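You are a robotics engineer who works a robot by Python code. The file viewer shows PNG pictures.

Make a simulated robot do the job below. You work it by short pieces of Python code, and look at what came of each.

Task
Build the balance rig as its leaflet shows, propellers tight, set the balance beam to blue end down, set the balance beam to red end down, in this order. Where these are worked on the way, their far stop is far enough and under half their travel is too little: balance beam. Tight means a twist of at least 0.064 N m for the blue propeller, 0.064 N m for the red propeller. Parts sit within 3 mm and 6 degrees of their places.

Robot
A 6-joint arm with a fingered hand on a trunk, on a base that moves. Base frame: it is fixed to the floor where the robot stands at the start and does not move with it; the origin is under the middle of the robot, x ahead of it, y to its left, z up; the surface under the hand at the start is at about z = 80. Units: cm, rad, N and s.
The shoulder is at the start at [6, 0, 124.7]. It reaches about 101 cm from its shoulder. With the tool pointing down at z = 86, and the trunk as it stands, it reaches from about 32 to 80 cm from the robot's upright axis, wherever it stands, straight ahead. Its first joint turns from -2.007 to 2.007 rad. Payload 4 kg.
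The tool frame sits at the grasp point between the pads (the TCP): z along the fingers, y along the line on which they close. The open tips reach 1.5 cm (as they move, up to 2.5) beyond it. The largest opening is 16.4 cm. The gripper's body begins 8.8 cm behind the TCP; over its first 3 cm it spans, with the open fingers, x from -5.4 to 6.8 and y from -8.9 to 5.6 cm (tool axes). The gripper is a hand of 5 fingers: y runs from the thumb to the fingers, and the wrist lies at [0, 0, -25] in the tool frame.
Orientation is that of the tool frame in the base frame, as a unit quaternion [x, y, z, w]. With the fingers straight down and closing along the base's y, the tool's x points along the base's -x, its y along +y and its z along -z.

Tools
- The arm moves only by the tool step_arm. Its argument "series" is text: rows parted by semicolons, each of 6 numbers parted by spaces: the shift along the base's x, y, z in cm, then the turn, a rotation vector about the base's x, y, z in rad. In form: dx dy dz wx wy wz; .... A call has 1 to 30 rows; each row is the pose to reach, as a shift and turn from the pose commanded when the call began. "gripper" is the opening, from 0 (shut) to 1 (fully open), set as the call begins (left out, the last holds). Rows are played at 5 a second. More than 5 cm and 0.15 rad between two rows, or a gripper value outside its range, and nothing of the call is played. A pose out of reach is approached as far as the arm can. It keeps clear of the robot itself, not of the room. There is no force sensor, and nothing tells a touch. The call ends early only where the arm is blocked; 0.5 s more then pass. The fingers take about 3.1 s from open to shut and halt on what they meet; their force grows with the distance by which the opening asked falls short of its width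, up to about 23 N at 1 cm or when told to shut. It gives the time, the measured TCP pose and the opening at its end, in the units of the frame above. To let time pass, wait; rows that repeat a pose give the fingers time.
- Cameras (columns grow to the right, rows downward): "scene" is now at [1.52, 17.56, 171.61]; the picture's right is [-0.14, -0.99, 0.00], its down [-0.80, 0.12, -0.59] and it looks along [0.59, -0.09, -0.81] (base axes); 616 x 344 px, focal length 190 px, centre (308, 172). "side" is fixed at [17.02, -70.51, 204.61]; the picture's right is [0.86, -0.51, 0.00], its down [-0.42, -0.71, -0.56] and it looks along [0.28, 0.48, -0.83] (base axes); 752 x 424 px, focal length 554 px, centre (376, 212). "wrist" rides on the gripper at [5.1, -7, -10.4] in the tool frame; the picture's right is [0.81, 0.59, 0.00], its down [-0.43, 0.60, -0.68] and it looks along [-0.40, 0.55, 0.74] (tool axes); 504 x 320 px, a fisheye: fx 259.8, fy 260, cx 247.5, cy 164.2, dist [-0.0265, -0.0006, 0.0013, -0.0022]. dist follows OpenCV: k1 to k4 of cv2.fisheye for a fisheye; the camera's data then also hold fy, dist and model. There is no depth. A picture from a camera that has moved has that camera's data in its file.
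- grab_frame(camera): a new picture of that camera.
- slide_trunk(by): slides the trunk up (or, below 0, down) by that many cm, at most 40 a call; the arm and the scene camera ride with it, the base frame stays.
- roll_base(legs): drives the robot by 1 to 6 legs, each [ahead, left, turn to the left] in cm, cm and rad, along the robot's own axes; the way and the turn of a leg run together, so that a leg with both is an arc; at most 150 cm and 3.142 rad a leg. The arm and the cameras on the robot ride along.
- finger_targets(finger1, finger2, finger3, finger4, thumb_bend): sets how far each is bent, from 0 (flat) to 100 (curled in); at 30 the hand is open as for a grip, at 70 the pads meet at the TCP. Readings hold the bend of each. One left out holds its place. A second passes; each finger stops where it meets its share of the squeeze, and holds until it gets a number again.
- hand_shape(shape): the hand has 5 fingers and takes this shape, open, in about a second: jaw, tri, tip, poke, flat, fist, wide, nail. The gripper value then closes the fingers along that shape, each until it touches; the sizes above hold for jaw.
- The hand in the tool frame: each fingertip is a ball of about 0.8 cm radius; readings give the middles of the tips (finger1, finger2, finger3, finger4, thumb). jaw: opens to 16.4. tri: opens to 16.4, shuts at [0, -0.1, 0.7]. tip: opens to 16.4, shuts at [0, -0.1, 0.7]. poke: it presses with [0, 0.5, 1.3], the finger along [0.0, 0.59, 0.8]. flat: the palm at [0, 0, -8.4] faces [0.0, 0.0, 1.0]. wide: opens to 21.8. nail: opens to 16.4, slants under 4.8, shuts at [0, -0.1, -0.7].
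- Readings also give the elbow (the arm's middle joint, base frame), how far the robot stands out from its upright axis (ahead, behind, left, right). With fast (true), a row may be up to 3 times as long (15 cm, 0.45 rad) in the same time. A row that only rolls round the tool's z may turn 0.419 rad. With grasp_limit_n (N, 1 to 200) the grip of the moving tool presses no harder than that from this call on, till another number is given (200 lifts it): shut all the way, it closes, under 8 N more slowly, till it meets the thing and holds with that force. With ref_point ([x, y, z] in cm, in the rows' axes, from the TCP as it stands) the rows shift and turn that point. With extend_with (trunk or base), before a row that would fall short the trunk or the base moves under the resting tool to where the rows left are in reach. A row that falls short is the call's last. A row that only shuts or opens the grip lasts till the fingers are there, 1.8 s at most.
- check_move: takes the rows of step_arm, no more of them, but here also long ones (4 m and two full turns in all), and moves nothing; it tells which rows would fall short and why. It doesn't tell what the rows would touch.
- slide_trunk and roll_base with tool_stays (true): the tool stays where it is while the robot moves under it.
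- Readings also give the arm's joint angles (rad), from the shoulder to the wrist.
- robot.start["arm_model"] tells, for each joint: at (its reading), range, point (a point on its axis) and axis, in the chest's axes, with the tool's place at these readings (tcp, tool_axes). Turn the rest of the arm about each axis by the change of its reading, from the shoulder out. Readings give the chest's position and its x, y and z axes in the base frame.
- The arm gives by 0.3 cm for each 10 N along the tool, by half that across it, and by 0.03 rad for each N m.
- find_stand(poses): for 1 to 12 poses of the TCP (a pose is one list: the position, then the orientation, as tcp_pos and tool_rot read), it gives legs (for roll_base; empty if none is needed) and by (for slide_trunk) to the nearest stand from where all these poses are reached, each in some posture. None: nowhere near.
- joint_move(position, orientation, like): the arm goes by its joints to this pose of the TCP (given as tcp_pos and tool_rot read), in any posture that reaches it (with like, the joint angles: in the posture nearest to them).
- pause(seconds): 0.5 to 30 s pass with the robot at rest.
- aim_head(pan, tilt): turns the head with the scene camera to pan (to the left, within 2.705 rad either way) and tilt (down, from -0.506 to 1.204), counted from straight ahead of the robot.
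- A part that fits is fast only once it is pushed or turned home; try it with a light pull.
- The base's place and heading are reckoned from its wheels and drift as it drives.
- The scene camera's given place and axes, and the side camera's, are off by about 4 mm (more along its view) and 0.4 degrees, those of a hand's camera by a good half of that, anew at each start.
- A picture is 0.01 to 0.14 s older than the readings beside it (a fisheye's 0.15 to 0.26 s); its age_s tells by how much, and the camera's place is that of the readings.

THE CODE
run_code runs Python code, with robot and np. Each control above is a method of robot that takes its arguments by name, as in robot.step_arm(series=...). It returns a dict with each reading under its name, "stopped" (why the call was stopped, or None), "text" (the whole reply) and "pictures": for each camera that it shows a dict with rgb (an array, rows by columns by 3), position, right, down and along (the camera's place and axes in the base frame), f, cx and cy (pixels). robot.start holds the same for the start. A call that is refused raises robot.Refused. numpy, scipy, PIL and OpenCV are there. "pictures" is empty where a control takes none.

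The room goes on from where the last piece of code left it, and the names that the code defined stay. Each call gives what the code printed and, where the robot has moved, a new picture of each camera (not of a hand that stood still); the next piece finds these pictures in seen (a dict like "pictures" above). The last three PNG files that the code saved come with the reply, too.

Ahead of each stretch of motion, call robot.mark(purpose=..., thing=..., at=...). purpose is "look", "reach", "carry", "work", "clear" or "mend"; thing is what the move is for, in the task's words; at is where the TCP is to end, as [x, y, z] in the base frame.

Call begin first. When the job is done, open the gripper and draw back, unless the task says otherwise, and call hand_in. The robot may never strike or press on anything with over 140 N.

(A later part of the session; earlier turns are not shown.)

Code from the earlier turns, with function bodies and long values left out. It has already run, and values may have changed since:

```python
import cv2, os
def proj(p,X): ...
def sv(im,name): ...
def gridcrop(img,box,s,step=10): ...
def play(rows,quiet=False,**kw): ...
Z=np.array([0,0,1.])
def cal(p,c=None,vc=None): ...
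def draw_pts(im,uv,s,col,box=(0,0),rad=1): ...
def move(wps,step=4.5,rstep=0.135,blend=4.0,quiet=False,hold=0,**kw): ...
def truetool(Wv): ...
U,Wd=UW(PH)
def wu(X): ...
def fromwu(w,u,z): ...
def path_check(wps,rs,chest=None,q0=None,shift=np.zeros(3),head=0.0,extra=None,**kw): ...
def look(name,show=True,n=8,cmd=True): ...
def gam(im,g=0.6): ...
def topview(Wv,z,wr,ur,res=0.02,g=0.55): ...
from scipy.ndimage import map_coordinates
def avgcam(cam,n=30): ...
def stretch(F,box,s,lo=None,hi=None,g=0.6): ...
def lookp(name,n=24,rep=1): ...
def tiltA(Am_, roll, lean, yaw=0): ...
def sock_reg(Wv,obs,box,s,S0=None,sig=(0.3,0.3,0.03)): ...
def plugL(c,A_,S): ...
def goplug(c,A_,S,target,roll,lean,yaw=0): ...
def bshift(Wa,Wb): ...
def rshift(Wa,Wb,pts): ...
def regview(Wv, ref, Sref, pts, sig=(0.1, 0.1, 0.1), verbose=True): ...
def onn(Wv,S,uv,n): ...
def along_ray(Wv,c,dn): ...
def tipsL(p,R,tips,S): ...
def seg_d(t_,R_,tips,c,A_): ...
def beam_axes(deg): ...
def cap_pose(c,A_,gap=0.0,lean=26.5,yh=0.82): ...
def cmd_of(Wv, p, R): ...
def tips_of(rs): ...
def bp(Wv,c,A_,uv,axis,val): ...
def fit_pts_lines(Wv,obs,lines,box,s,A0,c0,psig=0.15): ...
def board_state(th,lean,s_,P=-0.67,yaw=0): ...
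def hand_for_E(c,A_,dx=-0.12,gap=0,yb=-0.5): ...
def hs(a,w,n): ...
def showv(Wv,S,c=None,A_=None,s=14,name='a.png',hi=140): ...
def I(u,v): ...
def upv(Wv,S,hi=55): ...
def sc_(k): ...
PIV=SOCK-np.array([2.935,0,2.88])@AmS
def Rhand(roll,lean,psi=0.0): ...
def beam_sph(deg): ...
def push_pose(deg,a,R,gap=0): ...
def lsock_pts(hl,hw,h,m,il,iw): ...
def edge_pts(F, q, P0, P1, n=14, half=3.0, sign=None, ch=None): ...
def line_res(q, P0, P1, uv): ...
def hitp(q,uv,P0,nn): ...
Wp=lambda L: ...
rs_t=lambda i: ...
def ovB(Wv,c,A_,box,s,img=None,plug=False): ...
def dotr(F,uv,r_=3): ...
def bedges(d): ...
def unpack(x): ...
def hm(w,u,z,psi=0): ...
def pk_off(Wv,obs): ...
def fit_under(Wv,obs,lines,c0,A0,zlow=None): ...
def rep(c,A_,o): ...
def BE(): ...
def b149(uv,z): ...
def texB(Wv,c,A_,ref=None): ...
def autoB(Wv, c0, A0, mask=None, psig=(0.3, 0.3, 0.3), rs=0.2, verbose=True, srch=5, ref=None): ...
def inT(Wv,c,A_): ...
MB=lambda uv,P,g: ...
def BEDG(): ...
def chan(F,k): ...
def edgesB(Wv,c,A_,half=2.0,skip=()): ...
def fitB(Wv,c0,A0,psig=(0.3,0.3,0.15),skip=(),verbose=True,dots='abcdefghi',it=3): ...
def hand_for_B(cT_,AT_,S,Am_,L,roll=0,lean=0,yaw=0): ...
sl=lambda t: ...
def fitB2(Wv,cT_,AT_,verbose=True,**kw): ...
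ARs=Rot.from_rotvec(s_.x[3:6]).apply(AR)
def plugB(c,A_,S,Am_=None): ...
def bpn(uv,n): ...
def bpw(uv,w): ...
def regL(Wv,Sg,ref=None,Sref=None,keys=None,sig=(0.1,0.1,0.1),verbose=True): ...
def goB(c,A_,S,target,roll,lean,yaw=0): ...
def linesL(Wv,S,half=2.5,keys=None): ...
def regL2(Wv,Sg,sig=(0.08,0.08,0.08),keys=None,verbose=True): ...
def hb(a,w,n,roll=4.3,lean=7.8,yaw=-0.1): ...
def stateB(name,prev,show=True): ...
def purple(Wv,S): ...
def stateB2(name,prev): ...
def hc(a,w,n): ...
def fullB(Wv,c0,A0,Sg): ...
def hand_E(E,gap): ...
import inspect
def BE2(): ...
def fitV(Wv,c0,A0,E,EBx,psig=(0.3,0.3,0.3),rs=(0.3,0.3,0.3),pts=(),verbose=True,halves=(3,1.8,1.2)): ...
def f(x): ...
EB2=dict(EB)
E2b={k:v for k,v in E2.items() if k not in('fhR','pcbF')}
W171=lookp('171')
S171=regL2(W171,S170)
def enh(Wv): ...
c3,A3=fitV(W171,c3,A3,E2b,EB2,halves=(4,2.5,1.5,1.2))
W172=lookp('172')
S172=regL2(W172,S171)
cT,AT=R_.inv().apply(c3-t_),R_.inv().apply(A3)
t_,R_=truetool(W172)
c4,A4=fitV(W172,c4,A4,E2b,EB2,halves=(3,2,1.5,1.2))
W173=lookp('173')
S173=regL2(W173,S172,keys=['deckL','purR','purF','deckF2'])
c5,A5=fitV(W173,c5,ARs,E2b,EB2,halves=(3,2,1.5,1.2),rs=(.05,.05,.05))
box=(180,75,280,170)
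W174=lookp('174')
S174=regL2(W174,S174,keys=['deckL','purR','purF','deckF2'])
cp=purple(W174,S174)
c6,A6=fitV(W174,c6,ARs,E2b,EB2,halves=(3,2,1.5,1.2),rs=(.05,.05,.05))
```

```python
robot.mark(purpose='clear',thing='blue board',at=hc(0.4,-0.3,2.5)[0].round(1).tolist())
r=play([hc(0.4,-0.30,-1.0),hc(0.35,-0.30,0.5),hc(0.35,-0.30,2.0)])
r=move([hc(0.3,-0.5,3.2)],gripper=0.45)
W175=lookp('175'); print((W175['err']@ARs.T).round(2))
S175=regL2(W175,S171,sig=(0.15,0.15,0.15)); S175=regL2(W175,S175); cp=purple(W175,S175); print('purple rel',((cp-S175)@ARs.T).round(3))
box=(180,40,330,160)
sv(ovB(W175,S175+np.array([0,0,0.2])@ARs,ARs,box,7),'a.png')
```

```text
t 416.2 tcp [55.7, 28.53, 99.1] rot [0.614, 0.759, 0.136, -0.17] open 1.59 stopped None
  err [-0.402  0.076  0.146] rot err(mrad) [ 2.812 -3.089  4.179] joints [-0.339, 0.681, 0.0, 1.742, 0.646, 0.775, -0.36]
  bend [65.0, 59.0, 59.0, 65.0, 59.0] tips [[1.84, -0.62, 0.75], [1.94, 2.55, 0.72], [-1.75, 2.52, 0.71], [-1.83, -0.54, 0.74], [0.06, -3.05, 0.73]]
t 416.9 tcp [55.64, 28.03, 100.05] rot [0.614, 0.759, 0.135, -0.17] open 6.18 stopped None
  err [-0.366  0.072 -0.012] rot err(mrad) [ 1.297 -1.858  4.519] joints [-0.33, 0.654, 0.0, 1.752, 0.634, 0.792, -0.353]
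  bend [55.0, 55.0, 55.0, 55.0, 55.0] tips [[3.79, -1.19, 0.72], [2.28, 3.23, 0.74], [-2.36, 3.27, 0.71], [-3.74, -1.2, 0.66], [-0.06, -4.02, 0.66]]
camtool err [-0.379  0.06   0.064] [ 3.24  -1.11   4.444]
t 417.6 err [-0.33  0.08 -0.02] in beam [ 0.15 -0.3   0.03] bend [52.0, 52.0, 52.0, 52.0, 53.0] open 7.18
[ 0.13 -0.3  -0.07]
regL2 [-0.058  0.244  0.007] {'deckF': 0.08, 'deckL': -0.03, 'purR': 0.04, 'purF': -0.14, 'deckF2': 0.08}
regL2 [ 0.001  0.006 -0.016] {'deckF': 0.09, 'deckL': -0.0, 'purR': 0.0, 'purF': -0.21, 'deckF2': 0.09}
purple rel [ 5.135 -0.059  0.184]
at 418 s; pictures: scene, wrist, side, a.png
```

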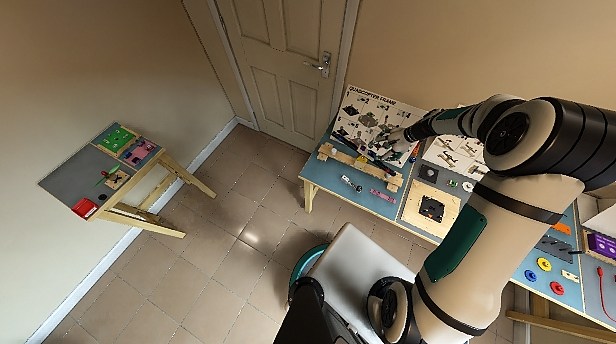

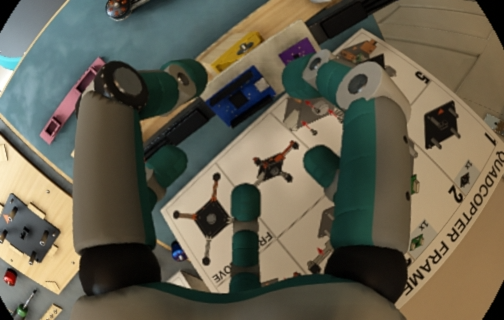

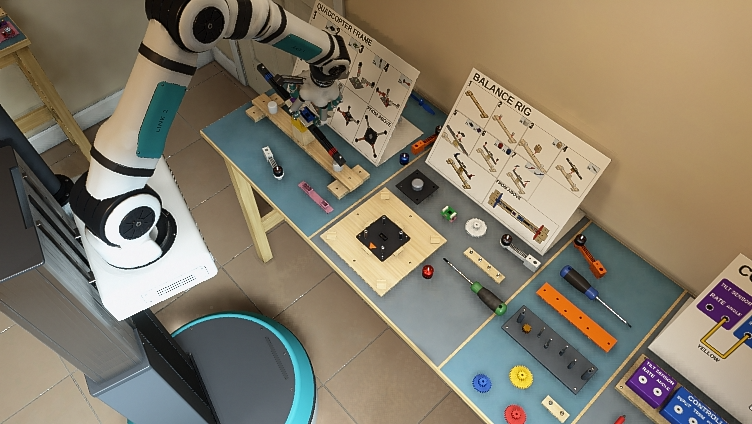

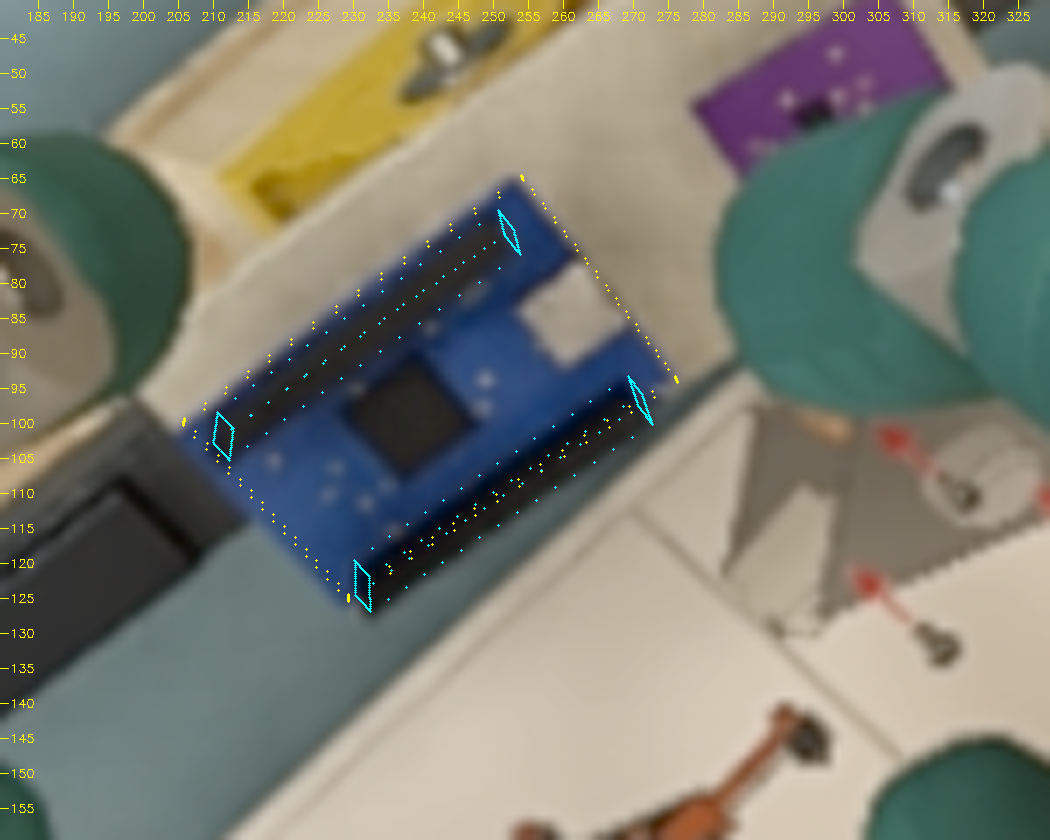

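```python
c7,A7=autoB(W175,S175+np.array([0,0,0.2])@ARs,ARs,psig=(0.3,0.3,0.3))
for i in range(2): c7,A7=fitB(W175,c7,A7,psig=(0.3,0.3,0.3))
plugB(c7,A7,S175)
W175s=robot.grab_frame(camera='side')['pictures']['side']
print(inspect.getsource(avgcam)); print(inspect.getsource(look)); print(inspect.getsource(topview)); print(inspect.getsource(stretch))
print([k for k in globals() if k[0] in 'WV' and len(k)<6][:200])
```

```text
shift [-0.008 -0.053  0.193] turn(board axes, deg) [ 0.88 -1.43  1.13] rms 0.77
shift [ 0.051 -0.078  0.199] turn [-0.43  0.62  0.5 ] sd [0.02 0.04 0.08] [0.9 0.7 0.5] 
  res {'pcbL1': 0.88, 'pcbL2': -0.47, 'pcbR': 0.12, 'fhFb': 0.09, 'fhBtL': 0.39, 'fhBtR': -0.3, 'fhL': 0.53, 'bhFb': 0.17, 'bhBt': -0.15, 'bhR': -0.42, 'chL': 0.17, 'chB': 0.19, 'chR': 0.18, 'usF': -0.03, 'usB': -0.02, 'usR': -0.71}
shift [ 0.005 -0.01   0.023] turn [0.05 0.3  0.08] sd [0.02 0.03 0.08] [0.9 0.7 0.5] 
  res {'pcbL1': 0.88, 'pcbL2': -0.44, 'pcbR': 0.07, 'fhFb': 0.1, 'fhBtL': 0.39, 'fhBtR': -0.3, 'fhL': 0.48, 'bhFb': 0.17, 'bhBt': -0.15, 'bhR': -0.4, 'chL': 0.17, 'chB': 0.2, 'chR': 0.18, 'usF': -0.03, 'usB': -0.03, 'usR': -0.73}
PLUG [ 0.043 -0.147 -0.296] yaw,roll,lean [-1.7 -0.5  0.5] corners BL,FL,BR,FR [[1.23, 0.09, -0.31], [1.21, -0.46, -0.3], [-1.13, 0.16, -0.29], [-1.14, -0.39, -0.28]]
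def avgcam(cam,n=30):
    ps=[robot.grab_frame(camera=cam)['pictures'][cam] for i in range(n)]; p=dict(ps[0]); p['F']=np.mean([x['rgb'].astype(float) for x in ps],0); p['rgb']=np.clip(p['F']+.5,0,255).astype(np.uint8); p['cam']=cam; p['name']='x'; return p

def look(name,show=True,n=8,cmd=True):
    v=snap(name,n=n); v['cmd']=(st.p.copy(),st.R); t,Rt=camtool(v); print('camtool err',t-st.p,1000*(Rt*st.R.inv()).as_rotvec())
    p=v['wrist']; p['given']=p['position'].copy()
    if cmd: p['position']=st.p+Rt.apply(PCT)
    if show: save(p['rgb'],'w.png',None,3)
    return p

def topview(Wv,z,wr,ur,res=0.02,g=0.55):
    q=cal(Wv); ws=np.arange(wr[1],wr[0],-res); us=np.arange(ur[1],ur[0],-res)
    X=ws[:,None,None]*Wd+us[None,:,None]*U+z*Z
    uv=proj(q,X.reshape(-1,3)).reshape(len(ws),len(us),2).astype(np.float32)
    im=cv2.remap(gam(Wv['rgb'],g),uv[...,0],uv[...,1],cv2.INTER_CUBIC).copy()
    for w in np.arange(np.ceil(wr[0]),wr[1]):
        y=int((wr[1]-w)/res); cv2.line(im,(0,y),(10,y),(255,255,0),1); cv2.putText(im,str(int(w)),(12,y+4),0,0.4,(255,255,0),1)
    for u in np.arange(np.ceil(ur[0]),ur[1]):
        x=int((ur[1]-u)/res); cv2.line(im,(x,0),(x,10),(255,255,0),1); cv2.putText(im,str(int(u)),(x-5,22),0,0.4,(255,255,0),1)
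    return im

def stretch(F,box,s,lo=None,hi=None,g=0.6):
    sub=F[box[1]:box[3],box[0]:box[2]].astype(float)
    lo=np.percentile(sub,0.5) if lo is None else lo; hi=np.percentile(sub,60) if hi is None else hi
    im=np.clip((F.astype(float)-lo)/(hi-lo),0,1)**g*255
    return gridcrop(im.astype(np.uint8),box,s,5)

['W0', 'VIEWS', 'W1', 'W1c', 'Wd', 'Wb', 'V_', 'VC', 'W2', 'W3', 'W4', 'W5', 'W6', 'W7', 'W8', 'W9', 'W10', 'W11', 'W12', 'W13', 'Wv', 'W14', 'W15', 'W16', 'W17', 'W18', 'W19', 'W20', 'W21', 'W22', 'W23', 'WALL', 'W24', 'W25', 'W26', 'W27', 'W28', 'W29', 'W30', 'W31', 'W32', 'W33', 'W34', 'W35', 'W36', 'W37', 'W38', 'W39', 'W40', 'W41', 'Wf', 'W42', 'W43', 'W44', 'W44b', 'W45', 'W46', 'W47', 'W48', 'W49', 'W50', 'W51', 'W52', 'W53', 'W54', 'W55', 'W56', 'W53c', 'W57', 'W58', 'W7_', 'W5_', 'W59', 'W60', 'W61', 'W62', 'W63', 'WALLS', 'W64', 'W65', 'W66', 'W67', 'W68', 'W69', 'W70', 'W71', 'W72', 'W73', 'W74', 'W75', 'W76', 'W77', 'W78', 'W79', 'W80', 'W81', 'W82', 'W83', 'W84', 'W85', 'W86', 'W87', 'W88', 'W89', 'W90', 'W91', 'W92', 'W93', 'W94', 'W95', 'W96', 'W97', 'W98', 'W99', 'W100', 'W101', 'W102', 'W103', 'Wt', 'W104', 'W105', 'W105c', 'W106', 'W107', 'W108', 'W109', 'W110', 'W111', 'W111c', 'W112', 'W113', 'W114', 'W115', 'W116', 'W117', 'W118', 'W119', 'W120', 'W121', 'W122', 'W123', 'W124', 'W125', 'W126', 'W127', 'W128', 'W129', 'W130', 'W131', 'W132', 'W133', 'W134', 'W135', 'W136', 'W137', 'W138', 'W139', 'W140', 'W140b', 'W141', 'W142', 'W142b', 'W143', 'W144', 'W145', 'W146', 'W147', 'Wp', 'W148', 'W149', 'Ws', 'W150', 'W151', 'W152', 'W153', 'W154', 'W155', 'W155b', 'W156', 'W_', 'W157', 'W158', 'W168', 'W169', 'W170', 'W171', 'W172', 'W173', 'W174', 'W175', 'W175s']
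at 418 s; pictures: none, as the robot has not moved
```

```python
import re
allW={k:v for k,v in globals().items() if re.fullmatch(r'W\d+[a-z]?',k) and isinstance(v,dict) and 'rgb' in v and v.get('cam')=='wrist'}
print(len(allW))
def bestviews(X,n=6,names=None):
    out=[]
    for k,v in allW.items():
        q=cal(v); uv=proj(q,np.array(X))[0]; d=np.linalg.norm(q['position']-X)
        if 15<uv[0]<490 and 10<uv[1]<310 and (np.array(X)-q['position'])@q['along']>0: out.append((round(d,1),k,uv.round(0).tolist()))
    return sorted(out)[:n]
MR=np.array([61.6,-21,81.5]); MB=np.array([76.16,12.99,81.5])
print(bestviews(MR,12)); print(bestviews(MB,12))
Ps=avgcam('side',30)
sv(gridcrop(Ps['rgb'],(420,60,620,260),5,20),'a.png')
print(PIV)
```

```text
175
[(np.float64(17.8), 'W44', [431.0, 141.0]), (np.float64(17.8), 'W44b', [431.0, 141.0]), (np.float64(17.8), 'W45', [431.0, 141.0]), (np.float64(19.4), 'W3', [315.0, 190.0]), (np.float64(20.7), 'W7', [330.0, 222.0]), (np.float64(21.4), 'W6', [339.0, 229.0]), (np.float64(21.5), 'W5', [338.0, 226.0]), (np.float64(21.9), 'W2', [301.0, 155.0]), (np.float64(22.0), 'W46', [394.0, 95.0]), (np.float64(23.8), 'W4', [327.0, 195.0]), (np.float64(25.5), 'W43', [372.0, 77.0]), (np.float64(25.7), 'W8', [258.0, 102.0])]
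[(np.float64(25.4), 'W22', [56.0, 233.0]), (np.float64(25.7), 'W23', [56.0, 232.0]), (np.float64(26.6), 'W21', [61.0, 223.0]), (np.float64(28.3), 'W20', [82.0, 194.0]), (np.float64(30.8), 'W19', [174.0, 229.0]), (np.float64(35.0), 'W73', [338.0, 299.0]), (np.float64(35.4), 'W69', [444.0, 165.0]), (np.float64(35.6), 'W147', [232.0, 214.0]), (np.float64(36.2), 'W53', [343.0, 287.0]), (np.float64(36.2), 'W53c', [343.0, 287.0]), (np.float64(36.4), 'W54', [343.0, 286.0]), (np.float64(36.7), 'W76', [336.0, 295.0])]
[54.808 32.978 92.512]
at 418 s; pictures: a.png
```

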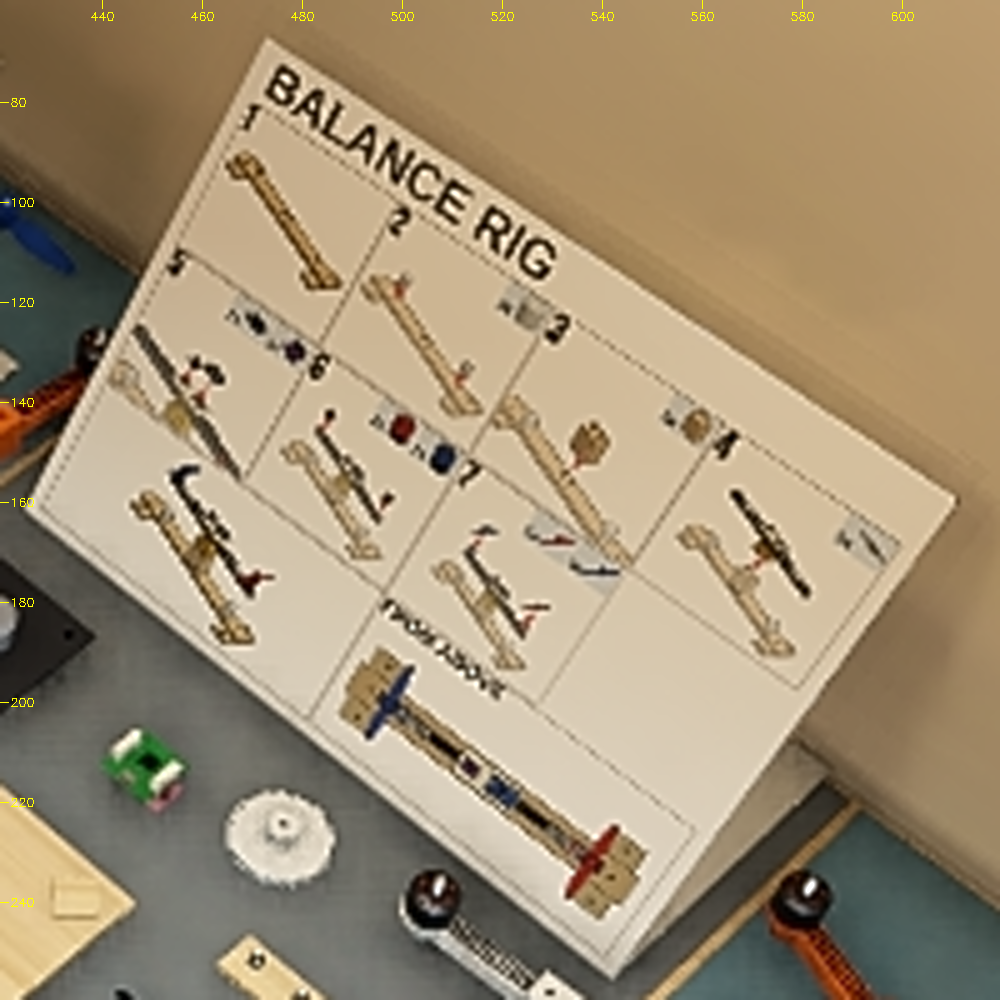

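```python
def tiles(lst,X=None,h=28,s=7,g=0.7,cols=3):
    ims=[]
    for k in lst:
        if isinstance(k,tuple): k,Xk=k
        else: Xk=X
        v=globals()[k]; uv=proj(cal(v),np.array(Xk))[0]; u0,v0=int(np.clip(uv[0]-h,0,v['rgb'].shape[1]-2*h)),int(np.clip(uv[1]-h,0,v['rgb'].shape[0]-2*h))
        im=gridcrop(gam(v['rgb'],g),(u0,v0,u0+2*h,v0+2*h),s,10); cv2.putText(im,k,(5,im.shape[0]-8),0,0.7,(255,0,255),2); ims.append(im)
    while len(ims)%cols: ims.append(np.zeros_like(ims[0]))
    return np.vstack([np.hstack(ims[i:i+cols]) for i in range(0,len(ims),cols)])
sv(tiles(['W44','W3','W7','W2','W46','W8'],MR,h=32,s=6),'a.png')
print([ (k,[round(x,1) for x in wu(cal(allW[k])['position'])]) for k in ['W44','W3','W7','W2','W46','W8','W19','W20','W22']])
for deg in (0,-20.8,20.8):
    Ab=beam_axes(deg)
    for a in (-17,17):
        print(deg,a,[(k,float(d)) for d,k,uv in bestviews(PIV+np.array([a,0,1.4])@Ab,10)])
```

```text
[('W44', [np.float64(42.1), np.float64(-37.0), np.float64(92.3)]), ('W3', [np.float64(52.0), np.float64(-45.2), np.float64(96.4)]), ('W7', [np.float64(48.8), np.float64(-48.2), np.float64(94.3)]), ('W2', [np.float64(53.2), np.float64(-45.2), np.float64(99.8)]), ('W46', [np.float64(42.1), np.float64(-37.0), np.float64(98.3)]), ('W8', [np.float64(51.2), np.float64(-41.5), np.float64(105.5)]), ('W19', [np.float64(57.8), np.float64(-10.7), np.float64(104.2)]), ('W20', [np.float64(58.4), np.float64(0.6), np.float64(102.3)]), ('W22', [np.float64(57.3), np.float64(1.0), np.float64(96.8)])]
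0 -17 [('W22', 5.1), ('W23', 5.4), ('W21', 6.4), ('W20', 9.2), ('W147', 14.5), ('W69', 14.8), ('W19', 18.0), ('W51', 19.1), ('W174', 20.3), ('W173', 20.4)]
0 17 [('W11', 9.2), ('W10', 11.0), ('W15', 12.8), ('W124', 13.9), ('W145', 14.0), ('W134', 14.1), ('W144', 14.1), ('W137', 14.2), ('W138', 14.2), ('W140', 14.2)]
-20.8 -17 [('W20', 5.7), ('W170', 15.8), ('W169', 16.1), ('W158', 16.3), ('W168', 16.9), ('W19', 16.9), ('W175', 17.3), ('W157', 17.7), ('W58', 25.7), ('W59', 25.8)]
-20.8 17 [('W13', 11.3), ('W14', 11.5), ('W12', 11.7), ('W11', 12.9), ('W131', 15.4), ('W128', 15.5), ('W129', 15.5), ('W130', 15.5), ('W10', 15.9), ('W127', 16.7)]
20.8 -17 [('W22', 10.2), ('W23', 10.5), ('W72', 11.1), ('W71', 11.2), ('W70', 11.6), ('W21', 11.8), ('W20', 15.1), ('W74', 15.6), ('W75', 15.6), ('W69', 16.0)]
20.8 17 [('W15', 7.9), ('W65', 8.5), ('W66', 8.6), ('W67', 8.6), ('W68', 8.6), ('W128', 9.2), ('W129', 9.2), ('W130', 9.3), ('W131', 9.3), ('W125', 9.5)]
at 418 s; pictures: a.png
```

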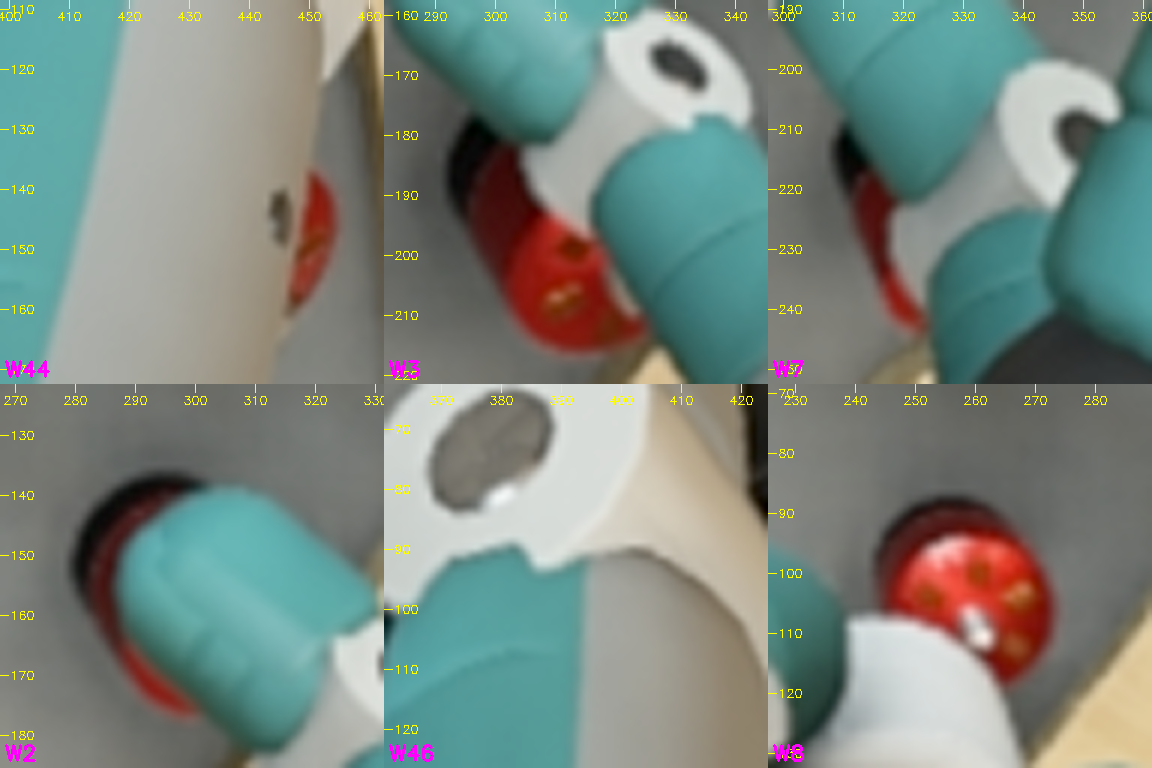

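```python
A0_=beam_axes(0); Ab_=beam_axes(-20.8)
def stud(a,Ax): return PIV+np.array([a,0,1.2])@Ax
sv(tiles([('W69',stud(-17,A0_)),('W65',stud(17,A0_)),('W66',stud(17,A0_)),('W70',stud(-17,A0_)),('W72',stud(-17,A0_)),('W51',stud(-17,A0_)),('W124',stud(17,Ab_)),('W131',stud(17,Ab_)),('W158',stud(-17,ARs))],h=40,s=5),'a.png')
sv(tiles(['W22','W21','W20','W19','W69','W147'],MB,h=28,s=7),'b.png')
sv(gam(W175['rgb'],0.6).repeat(2,0).repeat(2,1),'c.png')
```

```text
at 418 s; pictures: a.png, b.png, c.png
```

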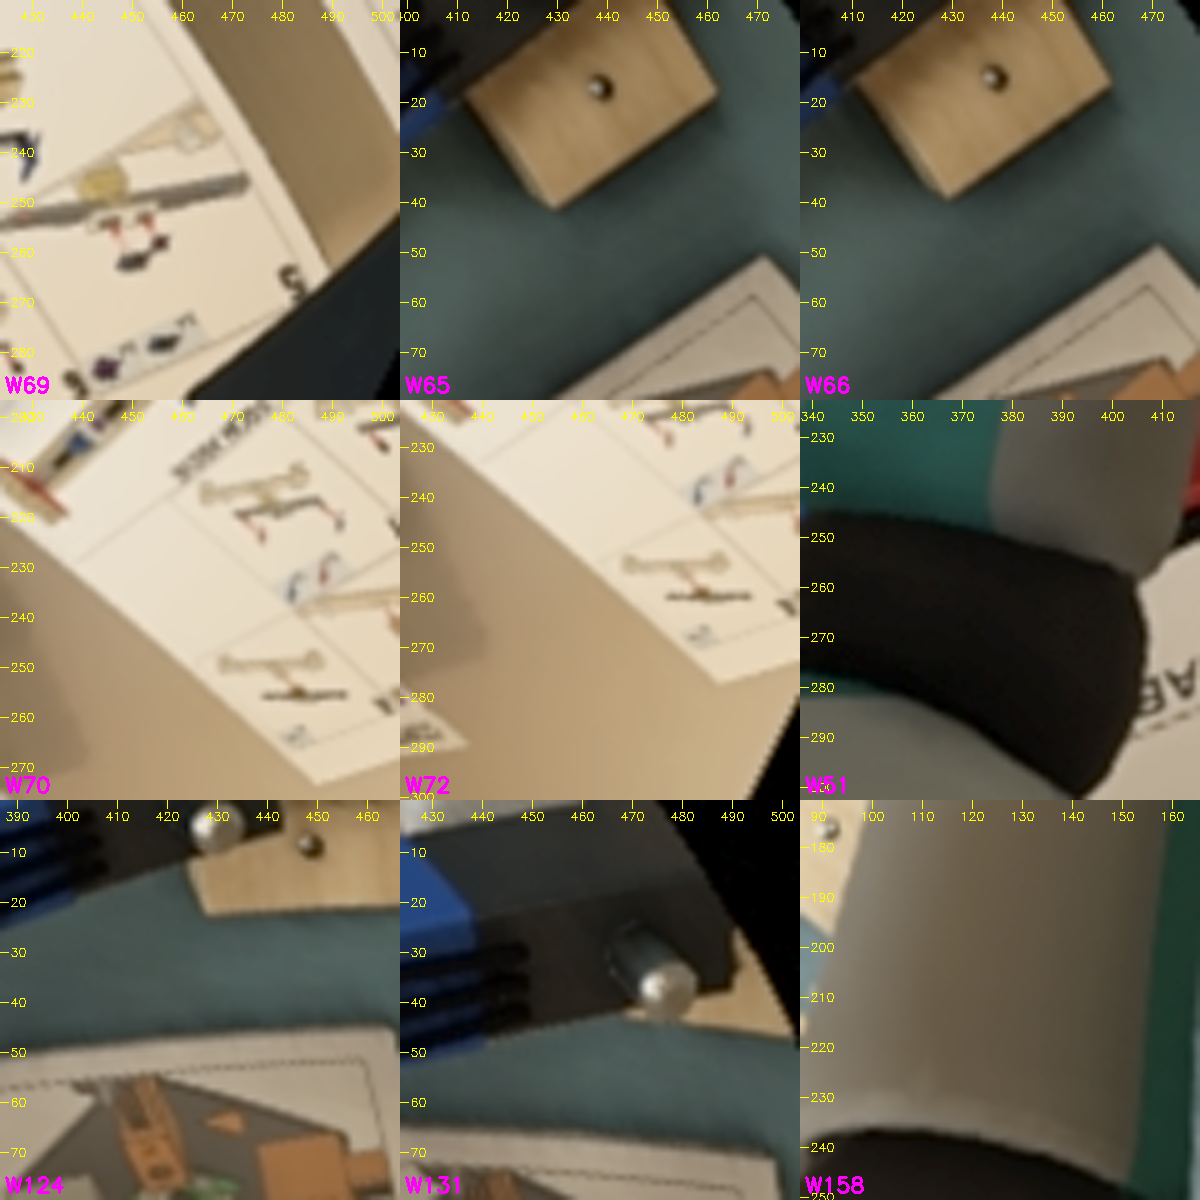

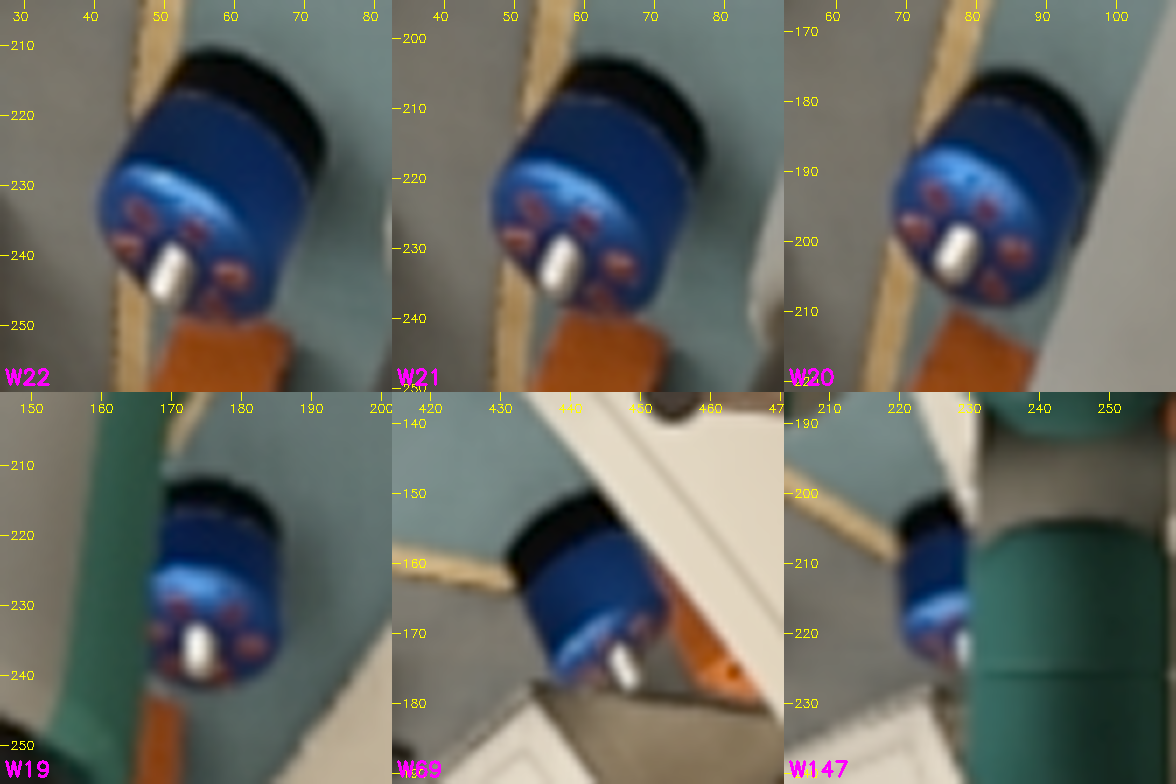

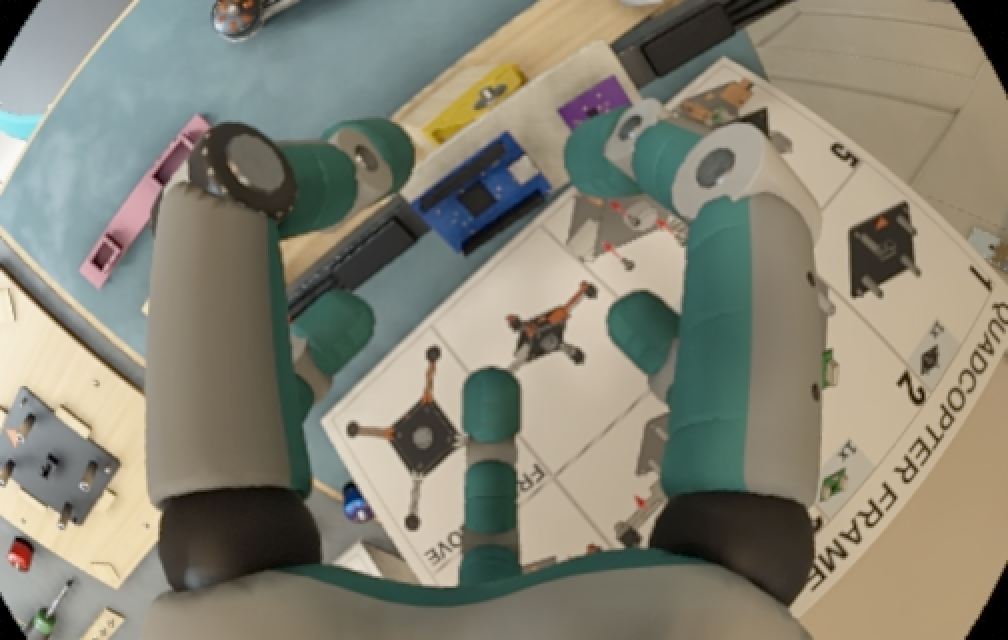

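```python
def leaf(Wv,ur=(-49.6,-7.6),sr=(0,1),res=0.04):
    q=cal(Wv); b=np.array([81.4,80.2]); t=np.array([96.2,106.6]); L=np.linalg.norm(t-b)
    ss=np.arange(sr[1],sr[0],-res/L); us=np.arange(ur[1],ur[0],-res)
    wz=b+ss[:,None]*(t-b); X=wz[:,0][:,None,None]*Wd+us[None,:,None]*U+wz[:,1][:,None,None]*Z
    uv=proj(q,X.reshape(-1,3)).reshape(len(ss),len(us),2).astype(np.float32)
    return cv2.remap(Wv['rgb'],uv[...,0],uv[...,1],cv2.INTER_CUBIC)
Xl=fromwu(88,-24,92); bv=bestviews(Xl,14); print(bv)
ims=[leaf(allW[k],ur=(-36,-8),sr=(0.25,0.75),res=0.045) for d,k,uv in bv[:12]]
for im,(d,k,uv) in zip(ims,bv): cv2.putText(im,k,(5,20),0,0.7,(255,0,255),2)
sv(np.vstack([np.hstack(ims[i:i+2]) for i in range(0,6,2)]),'a.png'); sv(np.vstack([np.hstack(ims[i:i+2]) for i in range(6,12,2)]),'b.png')
sv(tiles([('W131',stud(17,Ab_)),('W128',stud(17,Ab_)),('W130',stud(17,Ab_)),('W127',stud(17,Ab_)),('W132',stud(17,Ab_)),('W133',stud(17,Ab_))],h=20,s=10,g=0.5),'c.png')
```

```text
[(np.float64(24.2), 'W24', [356.0, 66.0]), (np.float64(50.0), 'W1', [141.0, 265.0]), (np.float64(50.3), 'W1c', [140.0, 263.0]), (np.float64(53.4), 'W69', [410.0, 279.0]), (np.float64(58.5), 'W0', [117.0, 197.0]), (np.float64(65.0), 'W58', [139.0, 302.0]), (np.float64(65.1), 'W59', [139.0, 300.0]), (np.float64(65.3), 'W57', [140.0, 296.0]), (np.float64(65.6), 'W60', [141.0, 293.0]), (np.float64(66.1), 'W62', [111.0, 224.0]), (np.float64(66.2), 'W63', [110.0, 224.0]), (np.float64(66.4), 'W56', [152.0, 288.0]), (np.float64(66.6), 'W64', [151.0, 270.0]), (np.float64(66.8), 'W61', [121.0, 225.0])]
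at 418 s; pictures: a.png, b.png, c.png
```

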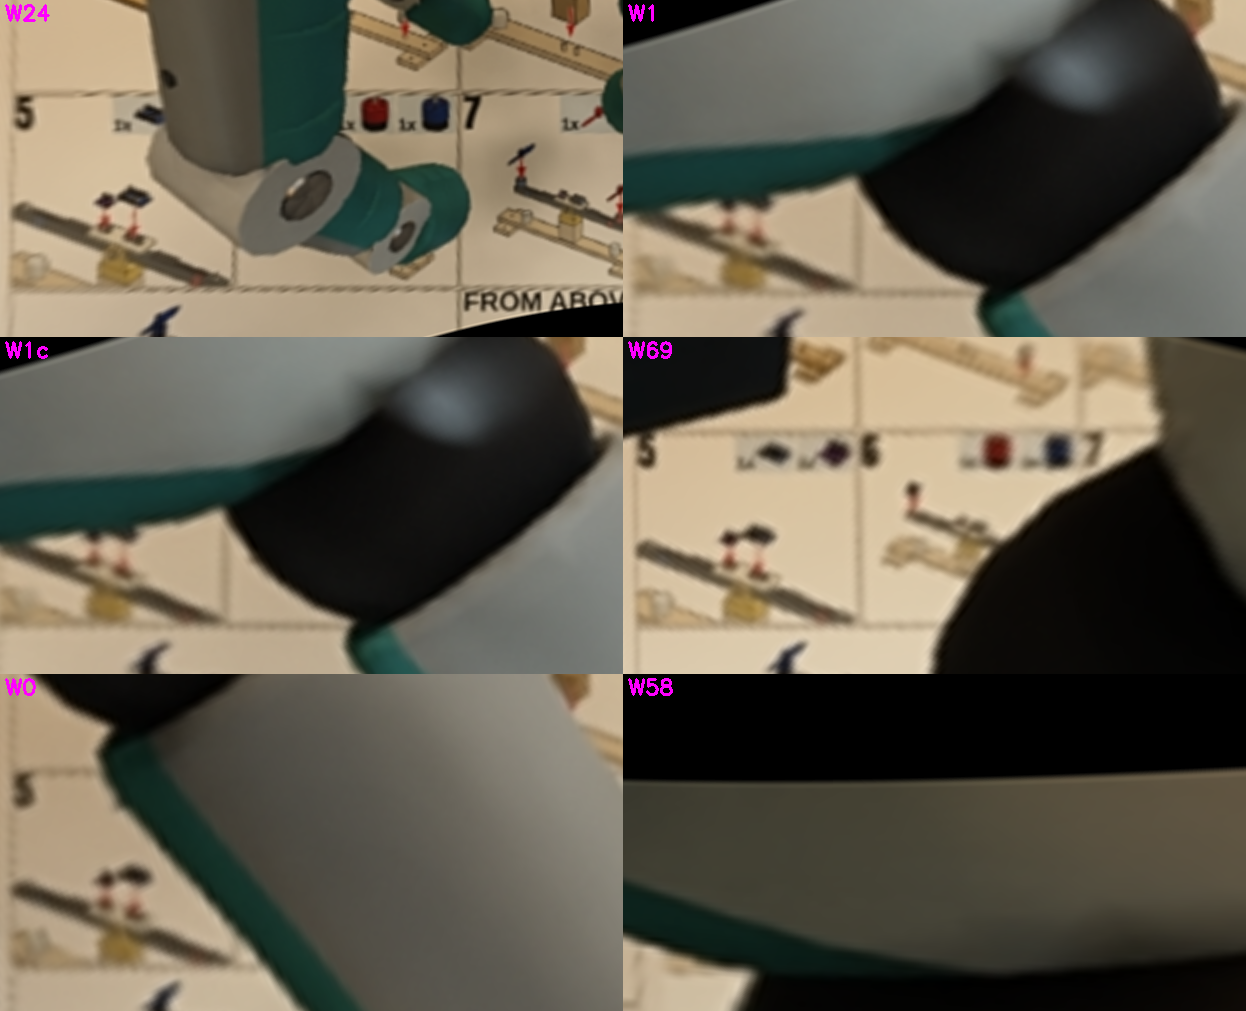

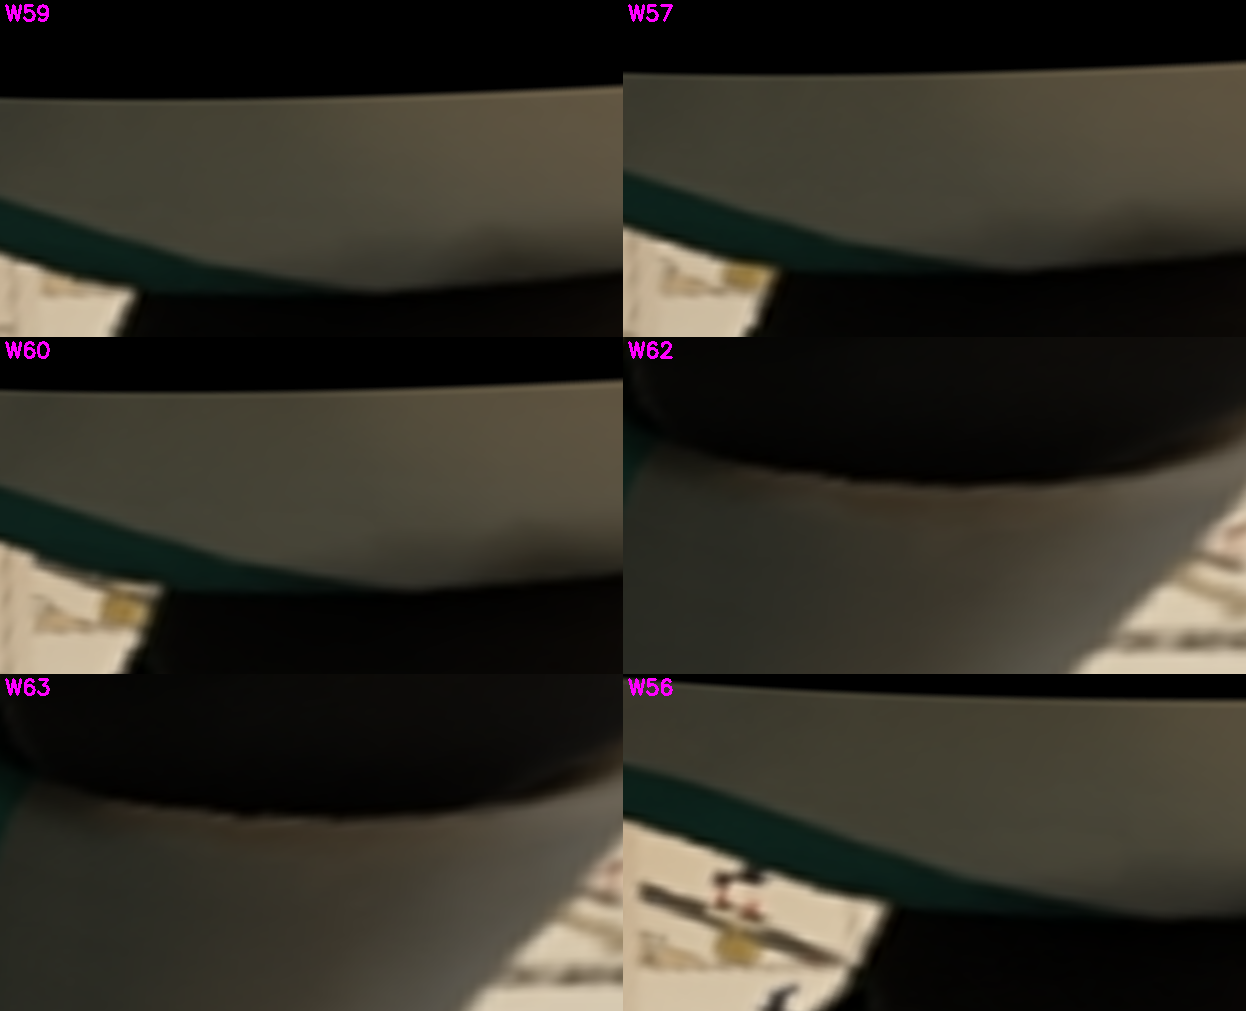

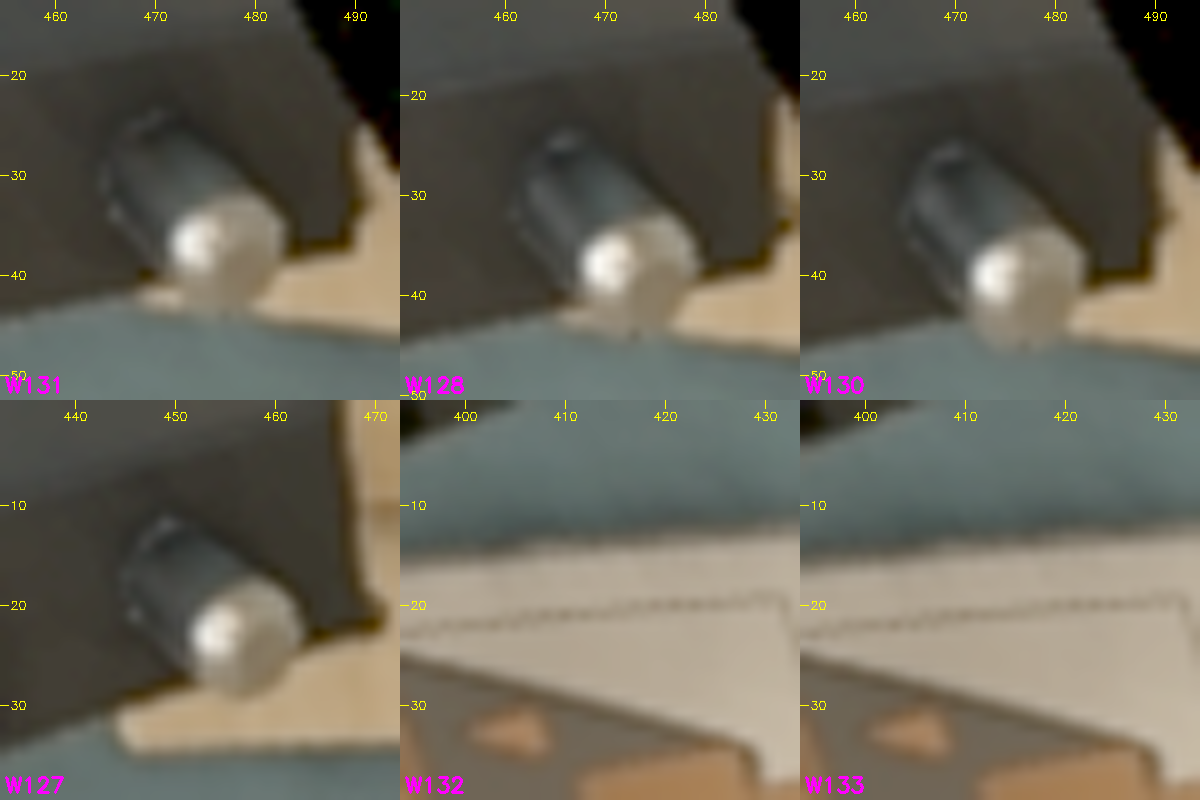

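```python
print(wu(MR))
Ps=avgcam('side',20)
sv(topview(Ps,80.5,(38,74),(-52,-14),res=0.04,g=0.8),'a.png')
```

```text
[ 55.836 -33.436  81.5  ]
at 418 s; pictures: a.png
```

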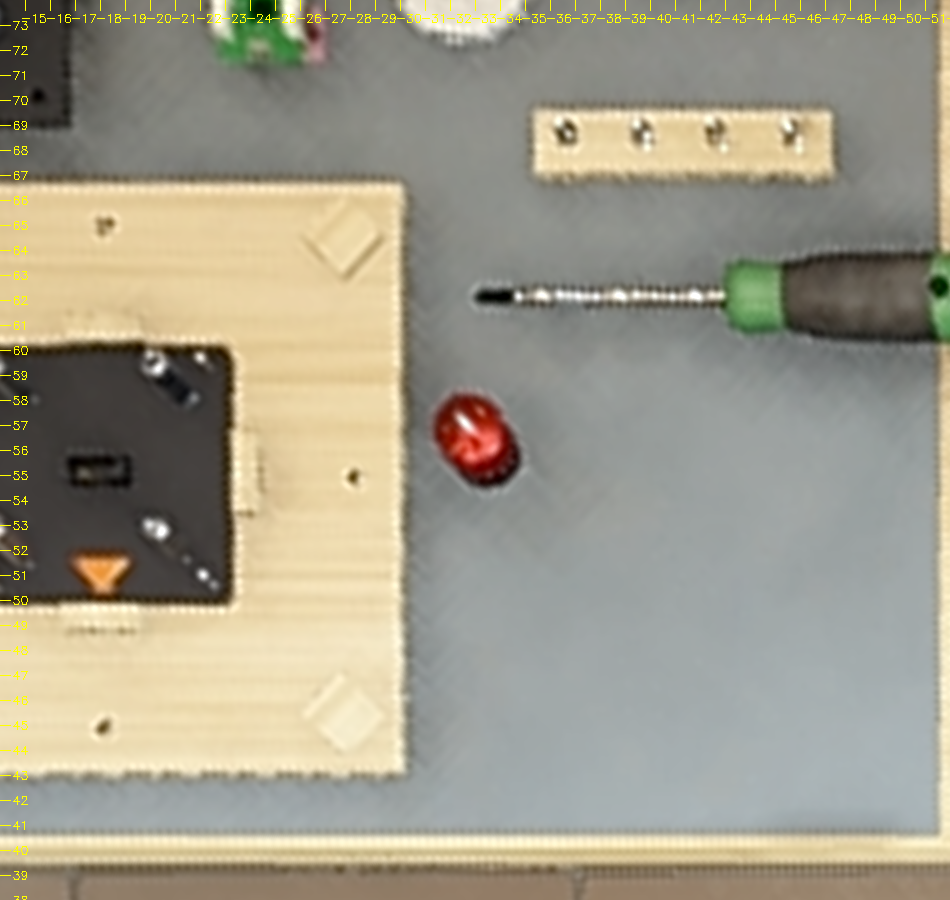

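```python
from scipy.spatial import ConvexHull
MD=dict(Rf=1.38,hf=0.6,Rc=1.38,hc=2.3,fil=0.25,rs=0.25,hs=3.1)
def perp(ax):
    e1=np.cross(ax,Wd); e1/=np.linalg.norm(e1); return e1,np.cross(ax,e1)
def ring(b,ax,r_,z,n=72,th=None):
    e1,e2=perp(ax); th=np.linspace(0,2*np.pi,n,endpoint=False) if th is None else th
    return b+z*ax+r_*(np.cos(th)[:,None]*e1+np.sin(th)[:,None]*e2)
def mprof(D): return [(D['Rf'],0.0),(D['Rf'],D['hf'])]+[(D['Rc']-D['fil']*(1-np.cos(t)),D['hc']-D['fil']*(1-np.sin(t))) for t in np.linspace(0,np.pi/2,4)]
def sil(q,b,ax,prof):
    uv=proj(q,np.vstack([ring(b,ax,r_,z) for r_,z in prof])); return uv[ConvexHull(uv).vertices]
def supp(q,b,ax,prof,nr):
    uv=proj(q,np.vstack([ring(b,ax,r_,z,n=120) for r_,z in prof])); return (uv@nr.T).max(0)
def resample(P,step=1.5):
    P=np.vstack([P,P[:1]]); s=np.r_[0,np.cumsum(np.linalg.norm(np.diff(P,axis=0),axis=1))]; ss=np.arange(0,s[-1],step)
    Q=np.c_[np.interp(ss,s,P[:,0]),np.interp(ss,s,P[:,1])]; T=np.roll(Q,-1,0)-np.roll(Q,1,0); T/=np.linalg.norm(T,axis=1)[:,None]; N=np.c_[T[:,1],-T[:,0]]
    if ((Q-Q.mean(0))*N).sum()<0: N=-N
    return Q,N
def getF(v): return v['F'] if 'F' in v else v['rgb'].astype(float)
def findedge(F,Q,N,half):
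    ss=np.arange(-half,half+.01,0.1); X=Q[:,None,:]+ss[None,:,None]*N[:,None,:]; T=np.c_[-N[:,1],N[:,0]]
    pr=np.mean([np.stack([map_coordinates(F[...,c],[X[...,1]+k*T[:,None,1],X[...,0]+k*T[:,None,0]],order=3,mode='nearest') for c in range(3)],-1) for k in(-0.7,0.7)],0)
    Y=pr@np.array([.299,.587,.114]); g=np.sqrt(np.gradient(Y,axis=1)**2+0.15*(np.gradient(pr,axis=1)**2).sum(-1))*10; i=g.argmax(1)
    return Q+ss[i][:,None]*N,g.max(1),(i>0)&(i<len(ss)-1)
def ovM(v,b,ax,D,box,s,g=0.6,im=None):
    q=cal(v); im=gridcrop(gam(v['rgb'],g),box,s,10) if im is None else im
    draw_pts(im,resample(sil(q,b,ax,mprof(D)),1)[0],s,(255,255,0),box,1); draw_pts(im,proj(q,ring(b,ax,D['Rf'],D['hf'],40)),s,(0,255,255),box,1)
    draw_pts(im,resample(sil(q,b,ax,[(D['rs'],D['hc']),(D['rs'],D['hs'])]),0.7)[0],s,(0,255,0),box,1); return im
def boxat(v,X,h):
    uv=proj(cal(v),np.array(X))[0]; u0,v0=int(np.clip(uv[0]-h,0,v['rgb'].shape[1]-2*h)),int(np.clip(uv[1]-h,0,v['rgb'].shape[0]-2*h)); return (u0,v0,u0+2*h,v0+2*h)
bB=np.array([76.16,12.99,79.95]); bR=np.array([61.6,-21,79.95])
ims=[ovM(globals()[k],b,Z,MD,boxat(globals()[k],b+1.5*Z,28),7) for k,b in [('W22',bB),('W20',bB),('W19',bB),('W8',bR),('W2',bR),('W3',bR)]]
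sv(np.vstack([np.hstack(ims[:3]),np.hstack(ims[3:])]),'a.png')
```

```text
at 418 s; pictures: a.png
```

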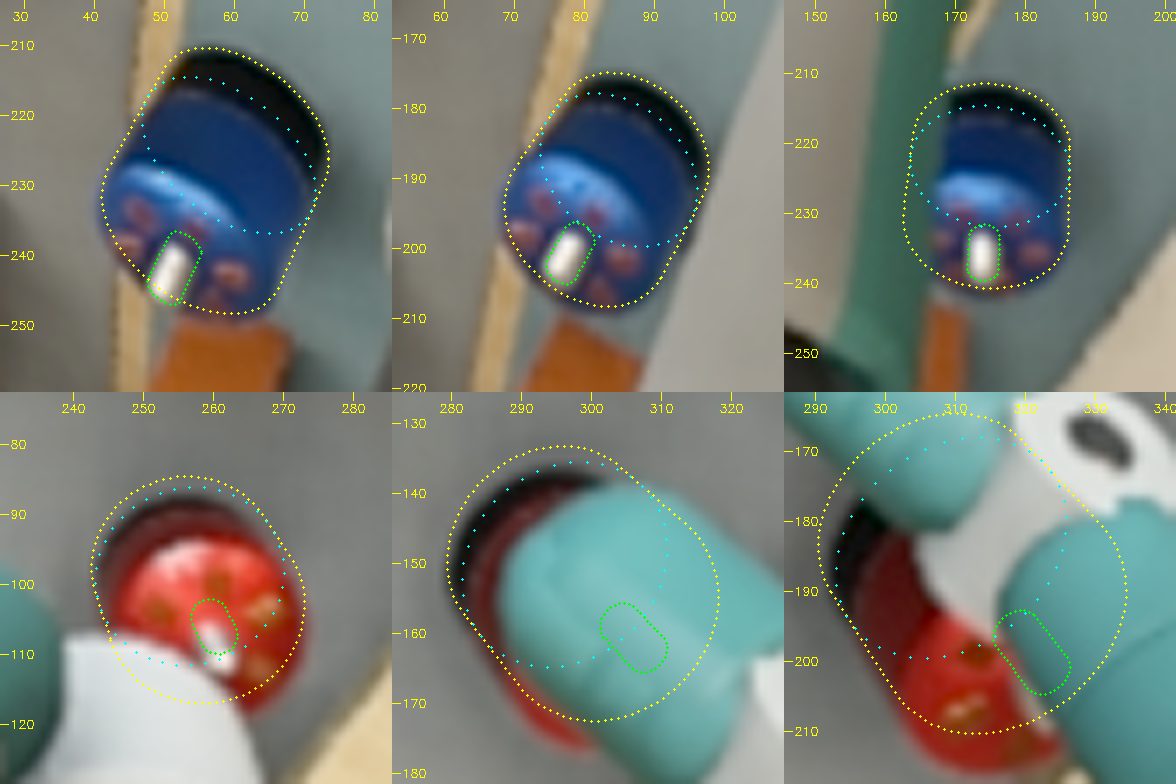

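```python
bR=np.array([61.8,-21.1,79.95]); Rm1=Rhand(0,0,np.radians(-55))
wps=[(fromwu(58,8,101),Rhand(10,0,np.radians(-10))),(fromwu(56.5,-24,95),Rhand(0,0,np.radians(-48))),(bR+[0.35,-0.1,7.0],Rm1)]
path_check(wps,[11.9,3.1,3.1,11.9,3.1])
```

```text
14 rows; ik ok True hand {'wall': 34.3, 'table': 5.5, 'quad': 14.4, 'rig': 18.6} arm {'wall': 35.9, 'table': 28.0, 'quad': 25.8, 'rig': 32.4} 
  q end [ 0.366  0.989  0.     1.474 -0.001  0.68   0.384] qmin [-0.316  0.56   0.     1.474 -0.001  0.677 -0.257] qmax [0.366 0.989 0.    1.871 0.552 0.776 0.401]
at 418 s; pictures: none, as the robot has not moved
```

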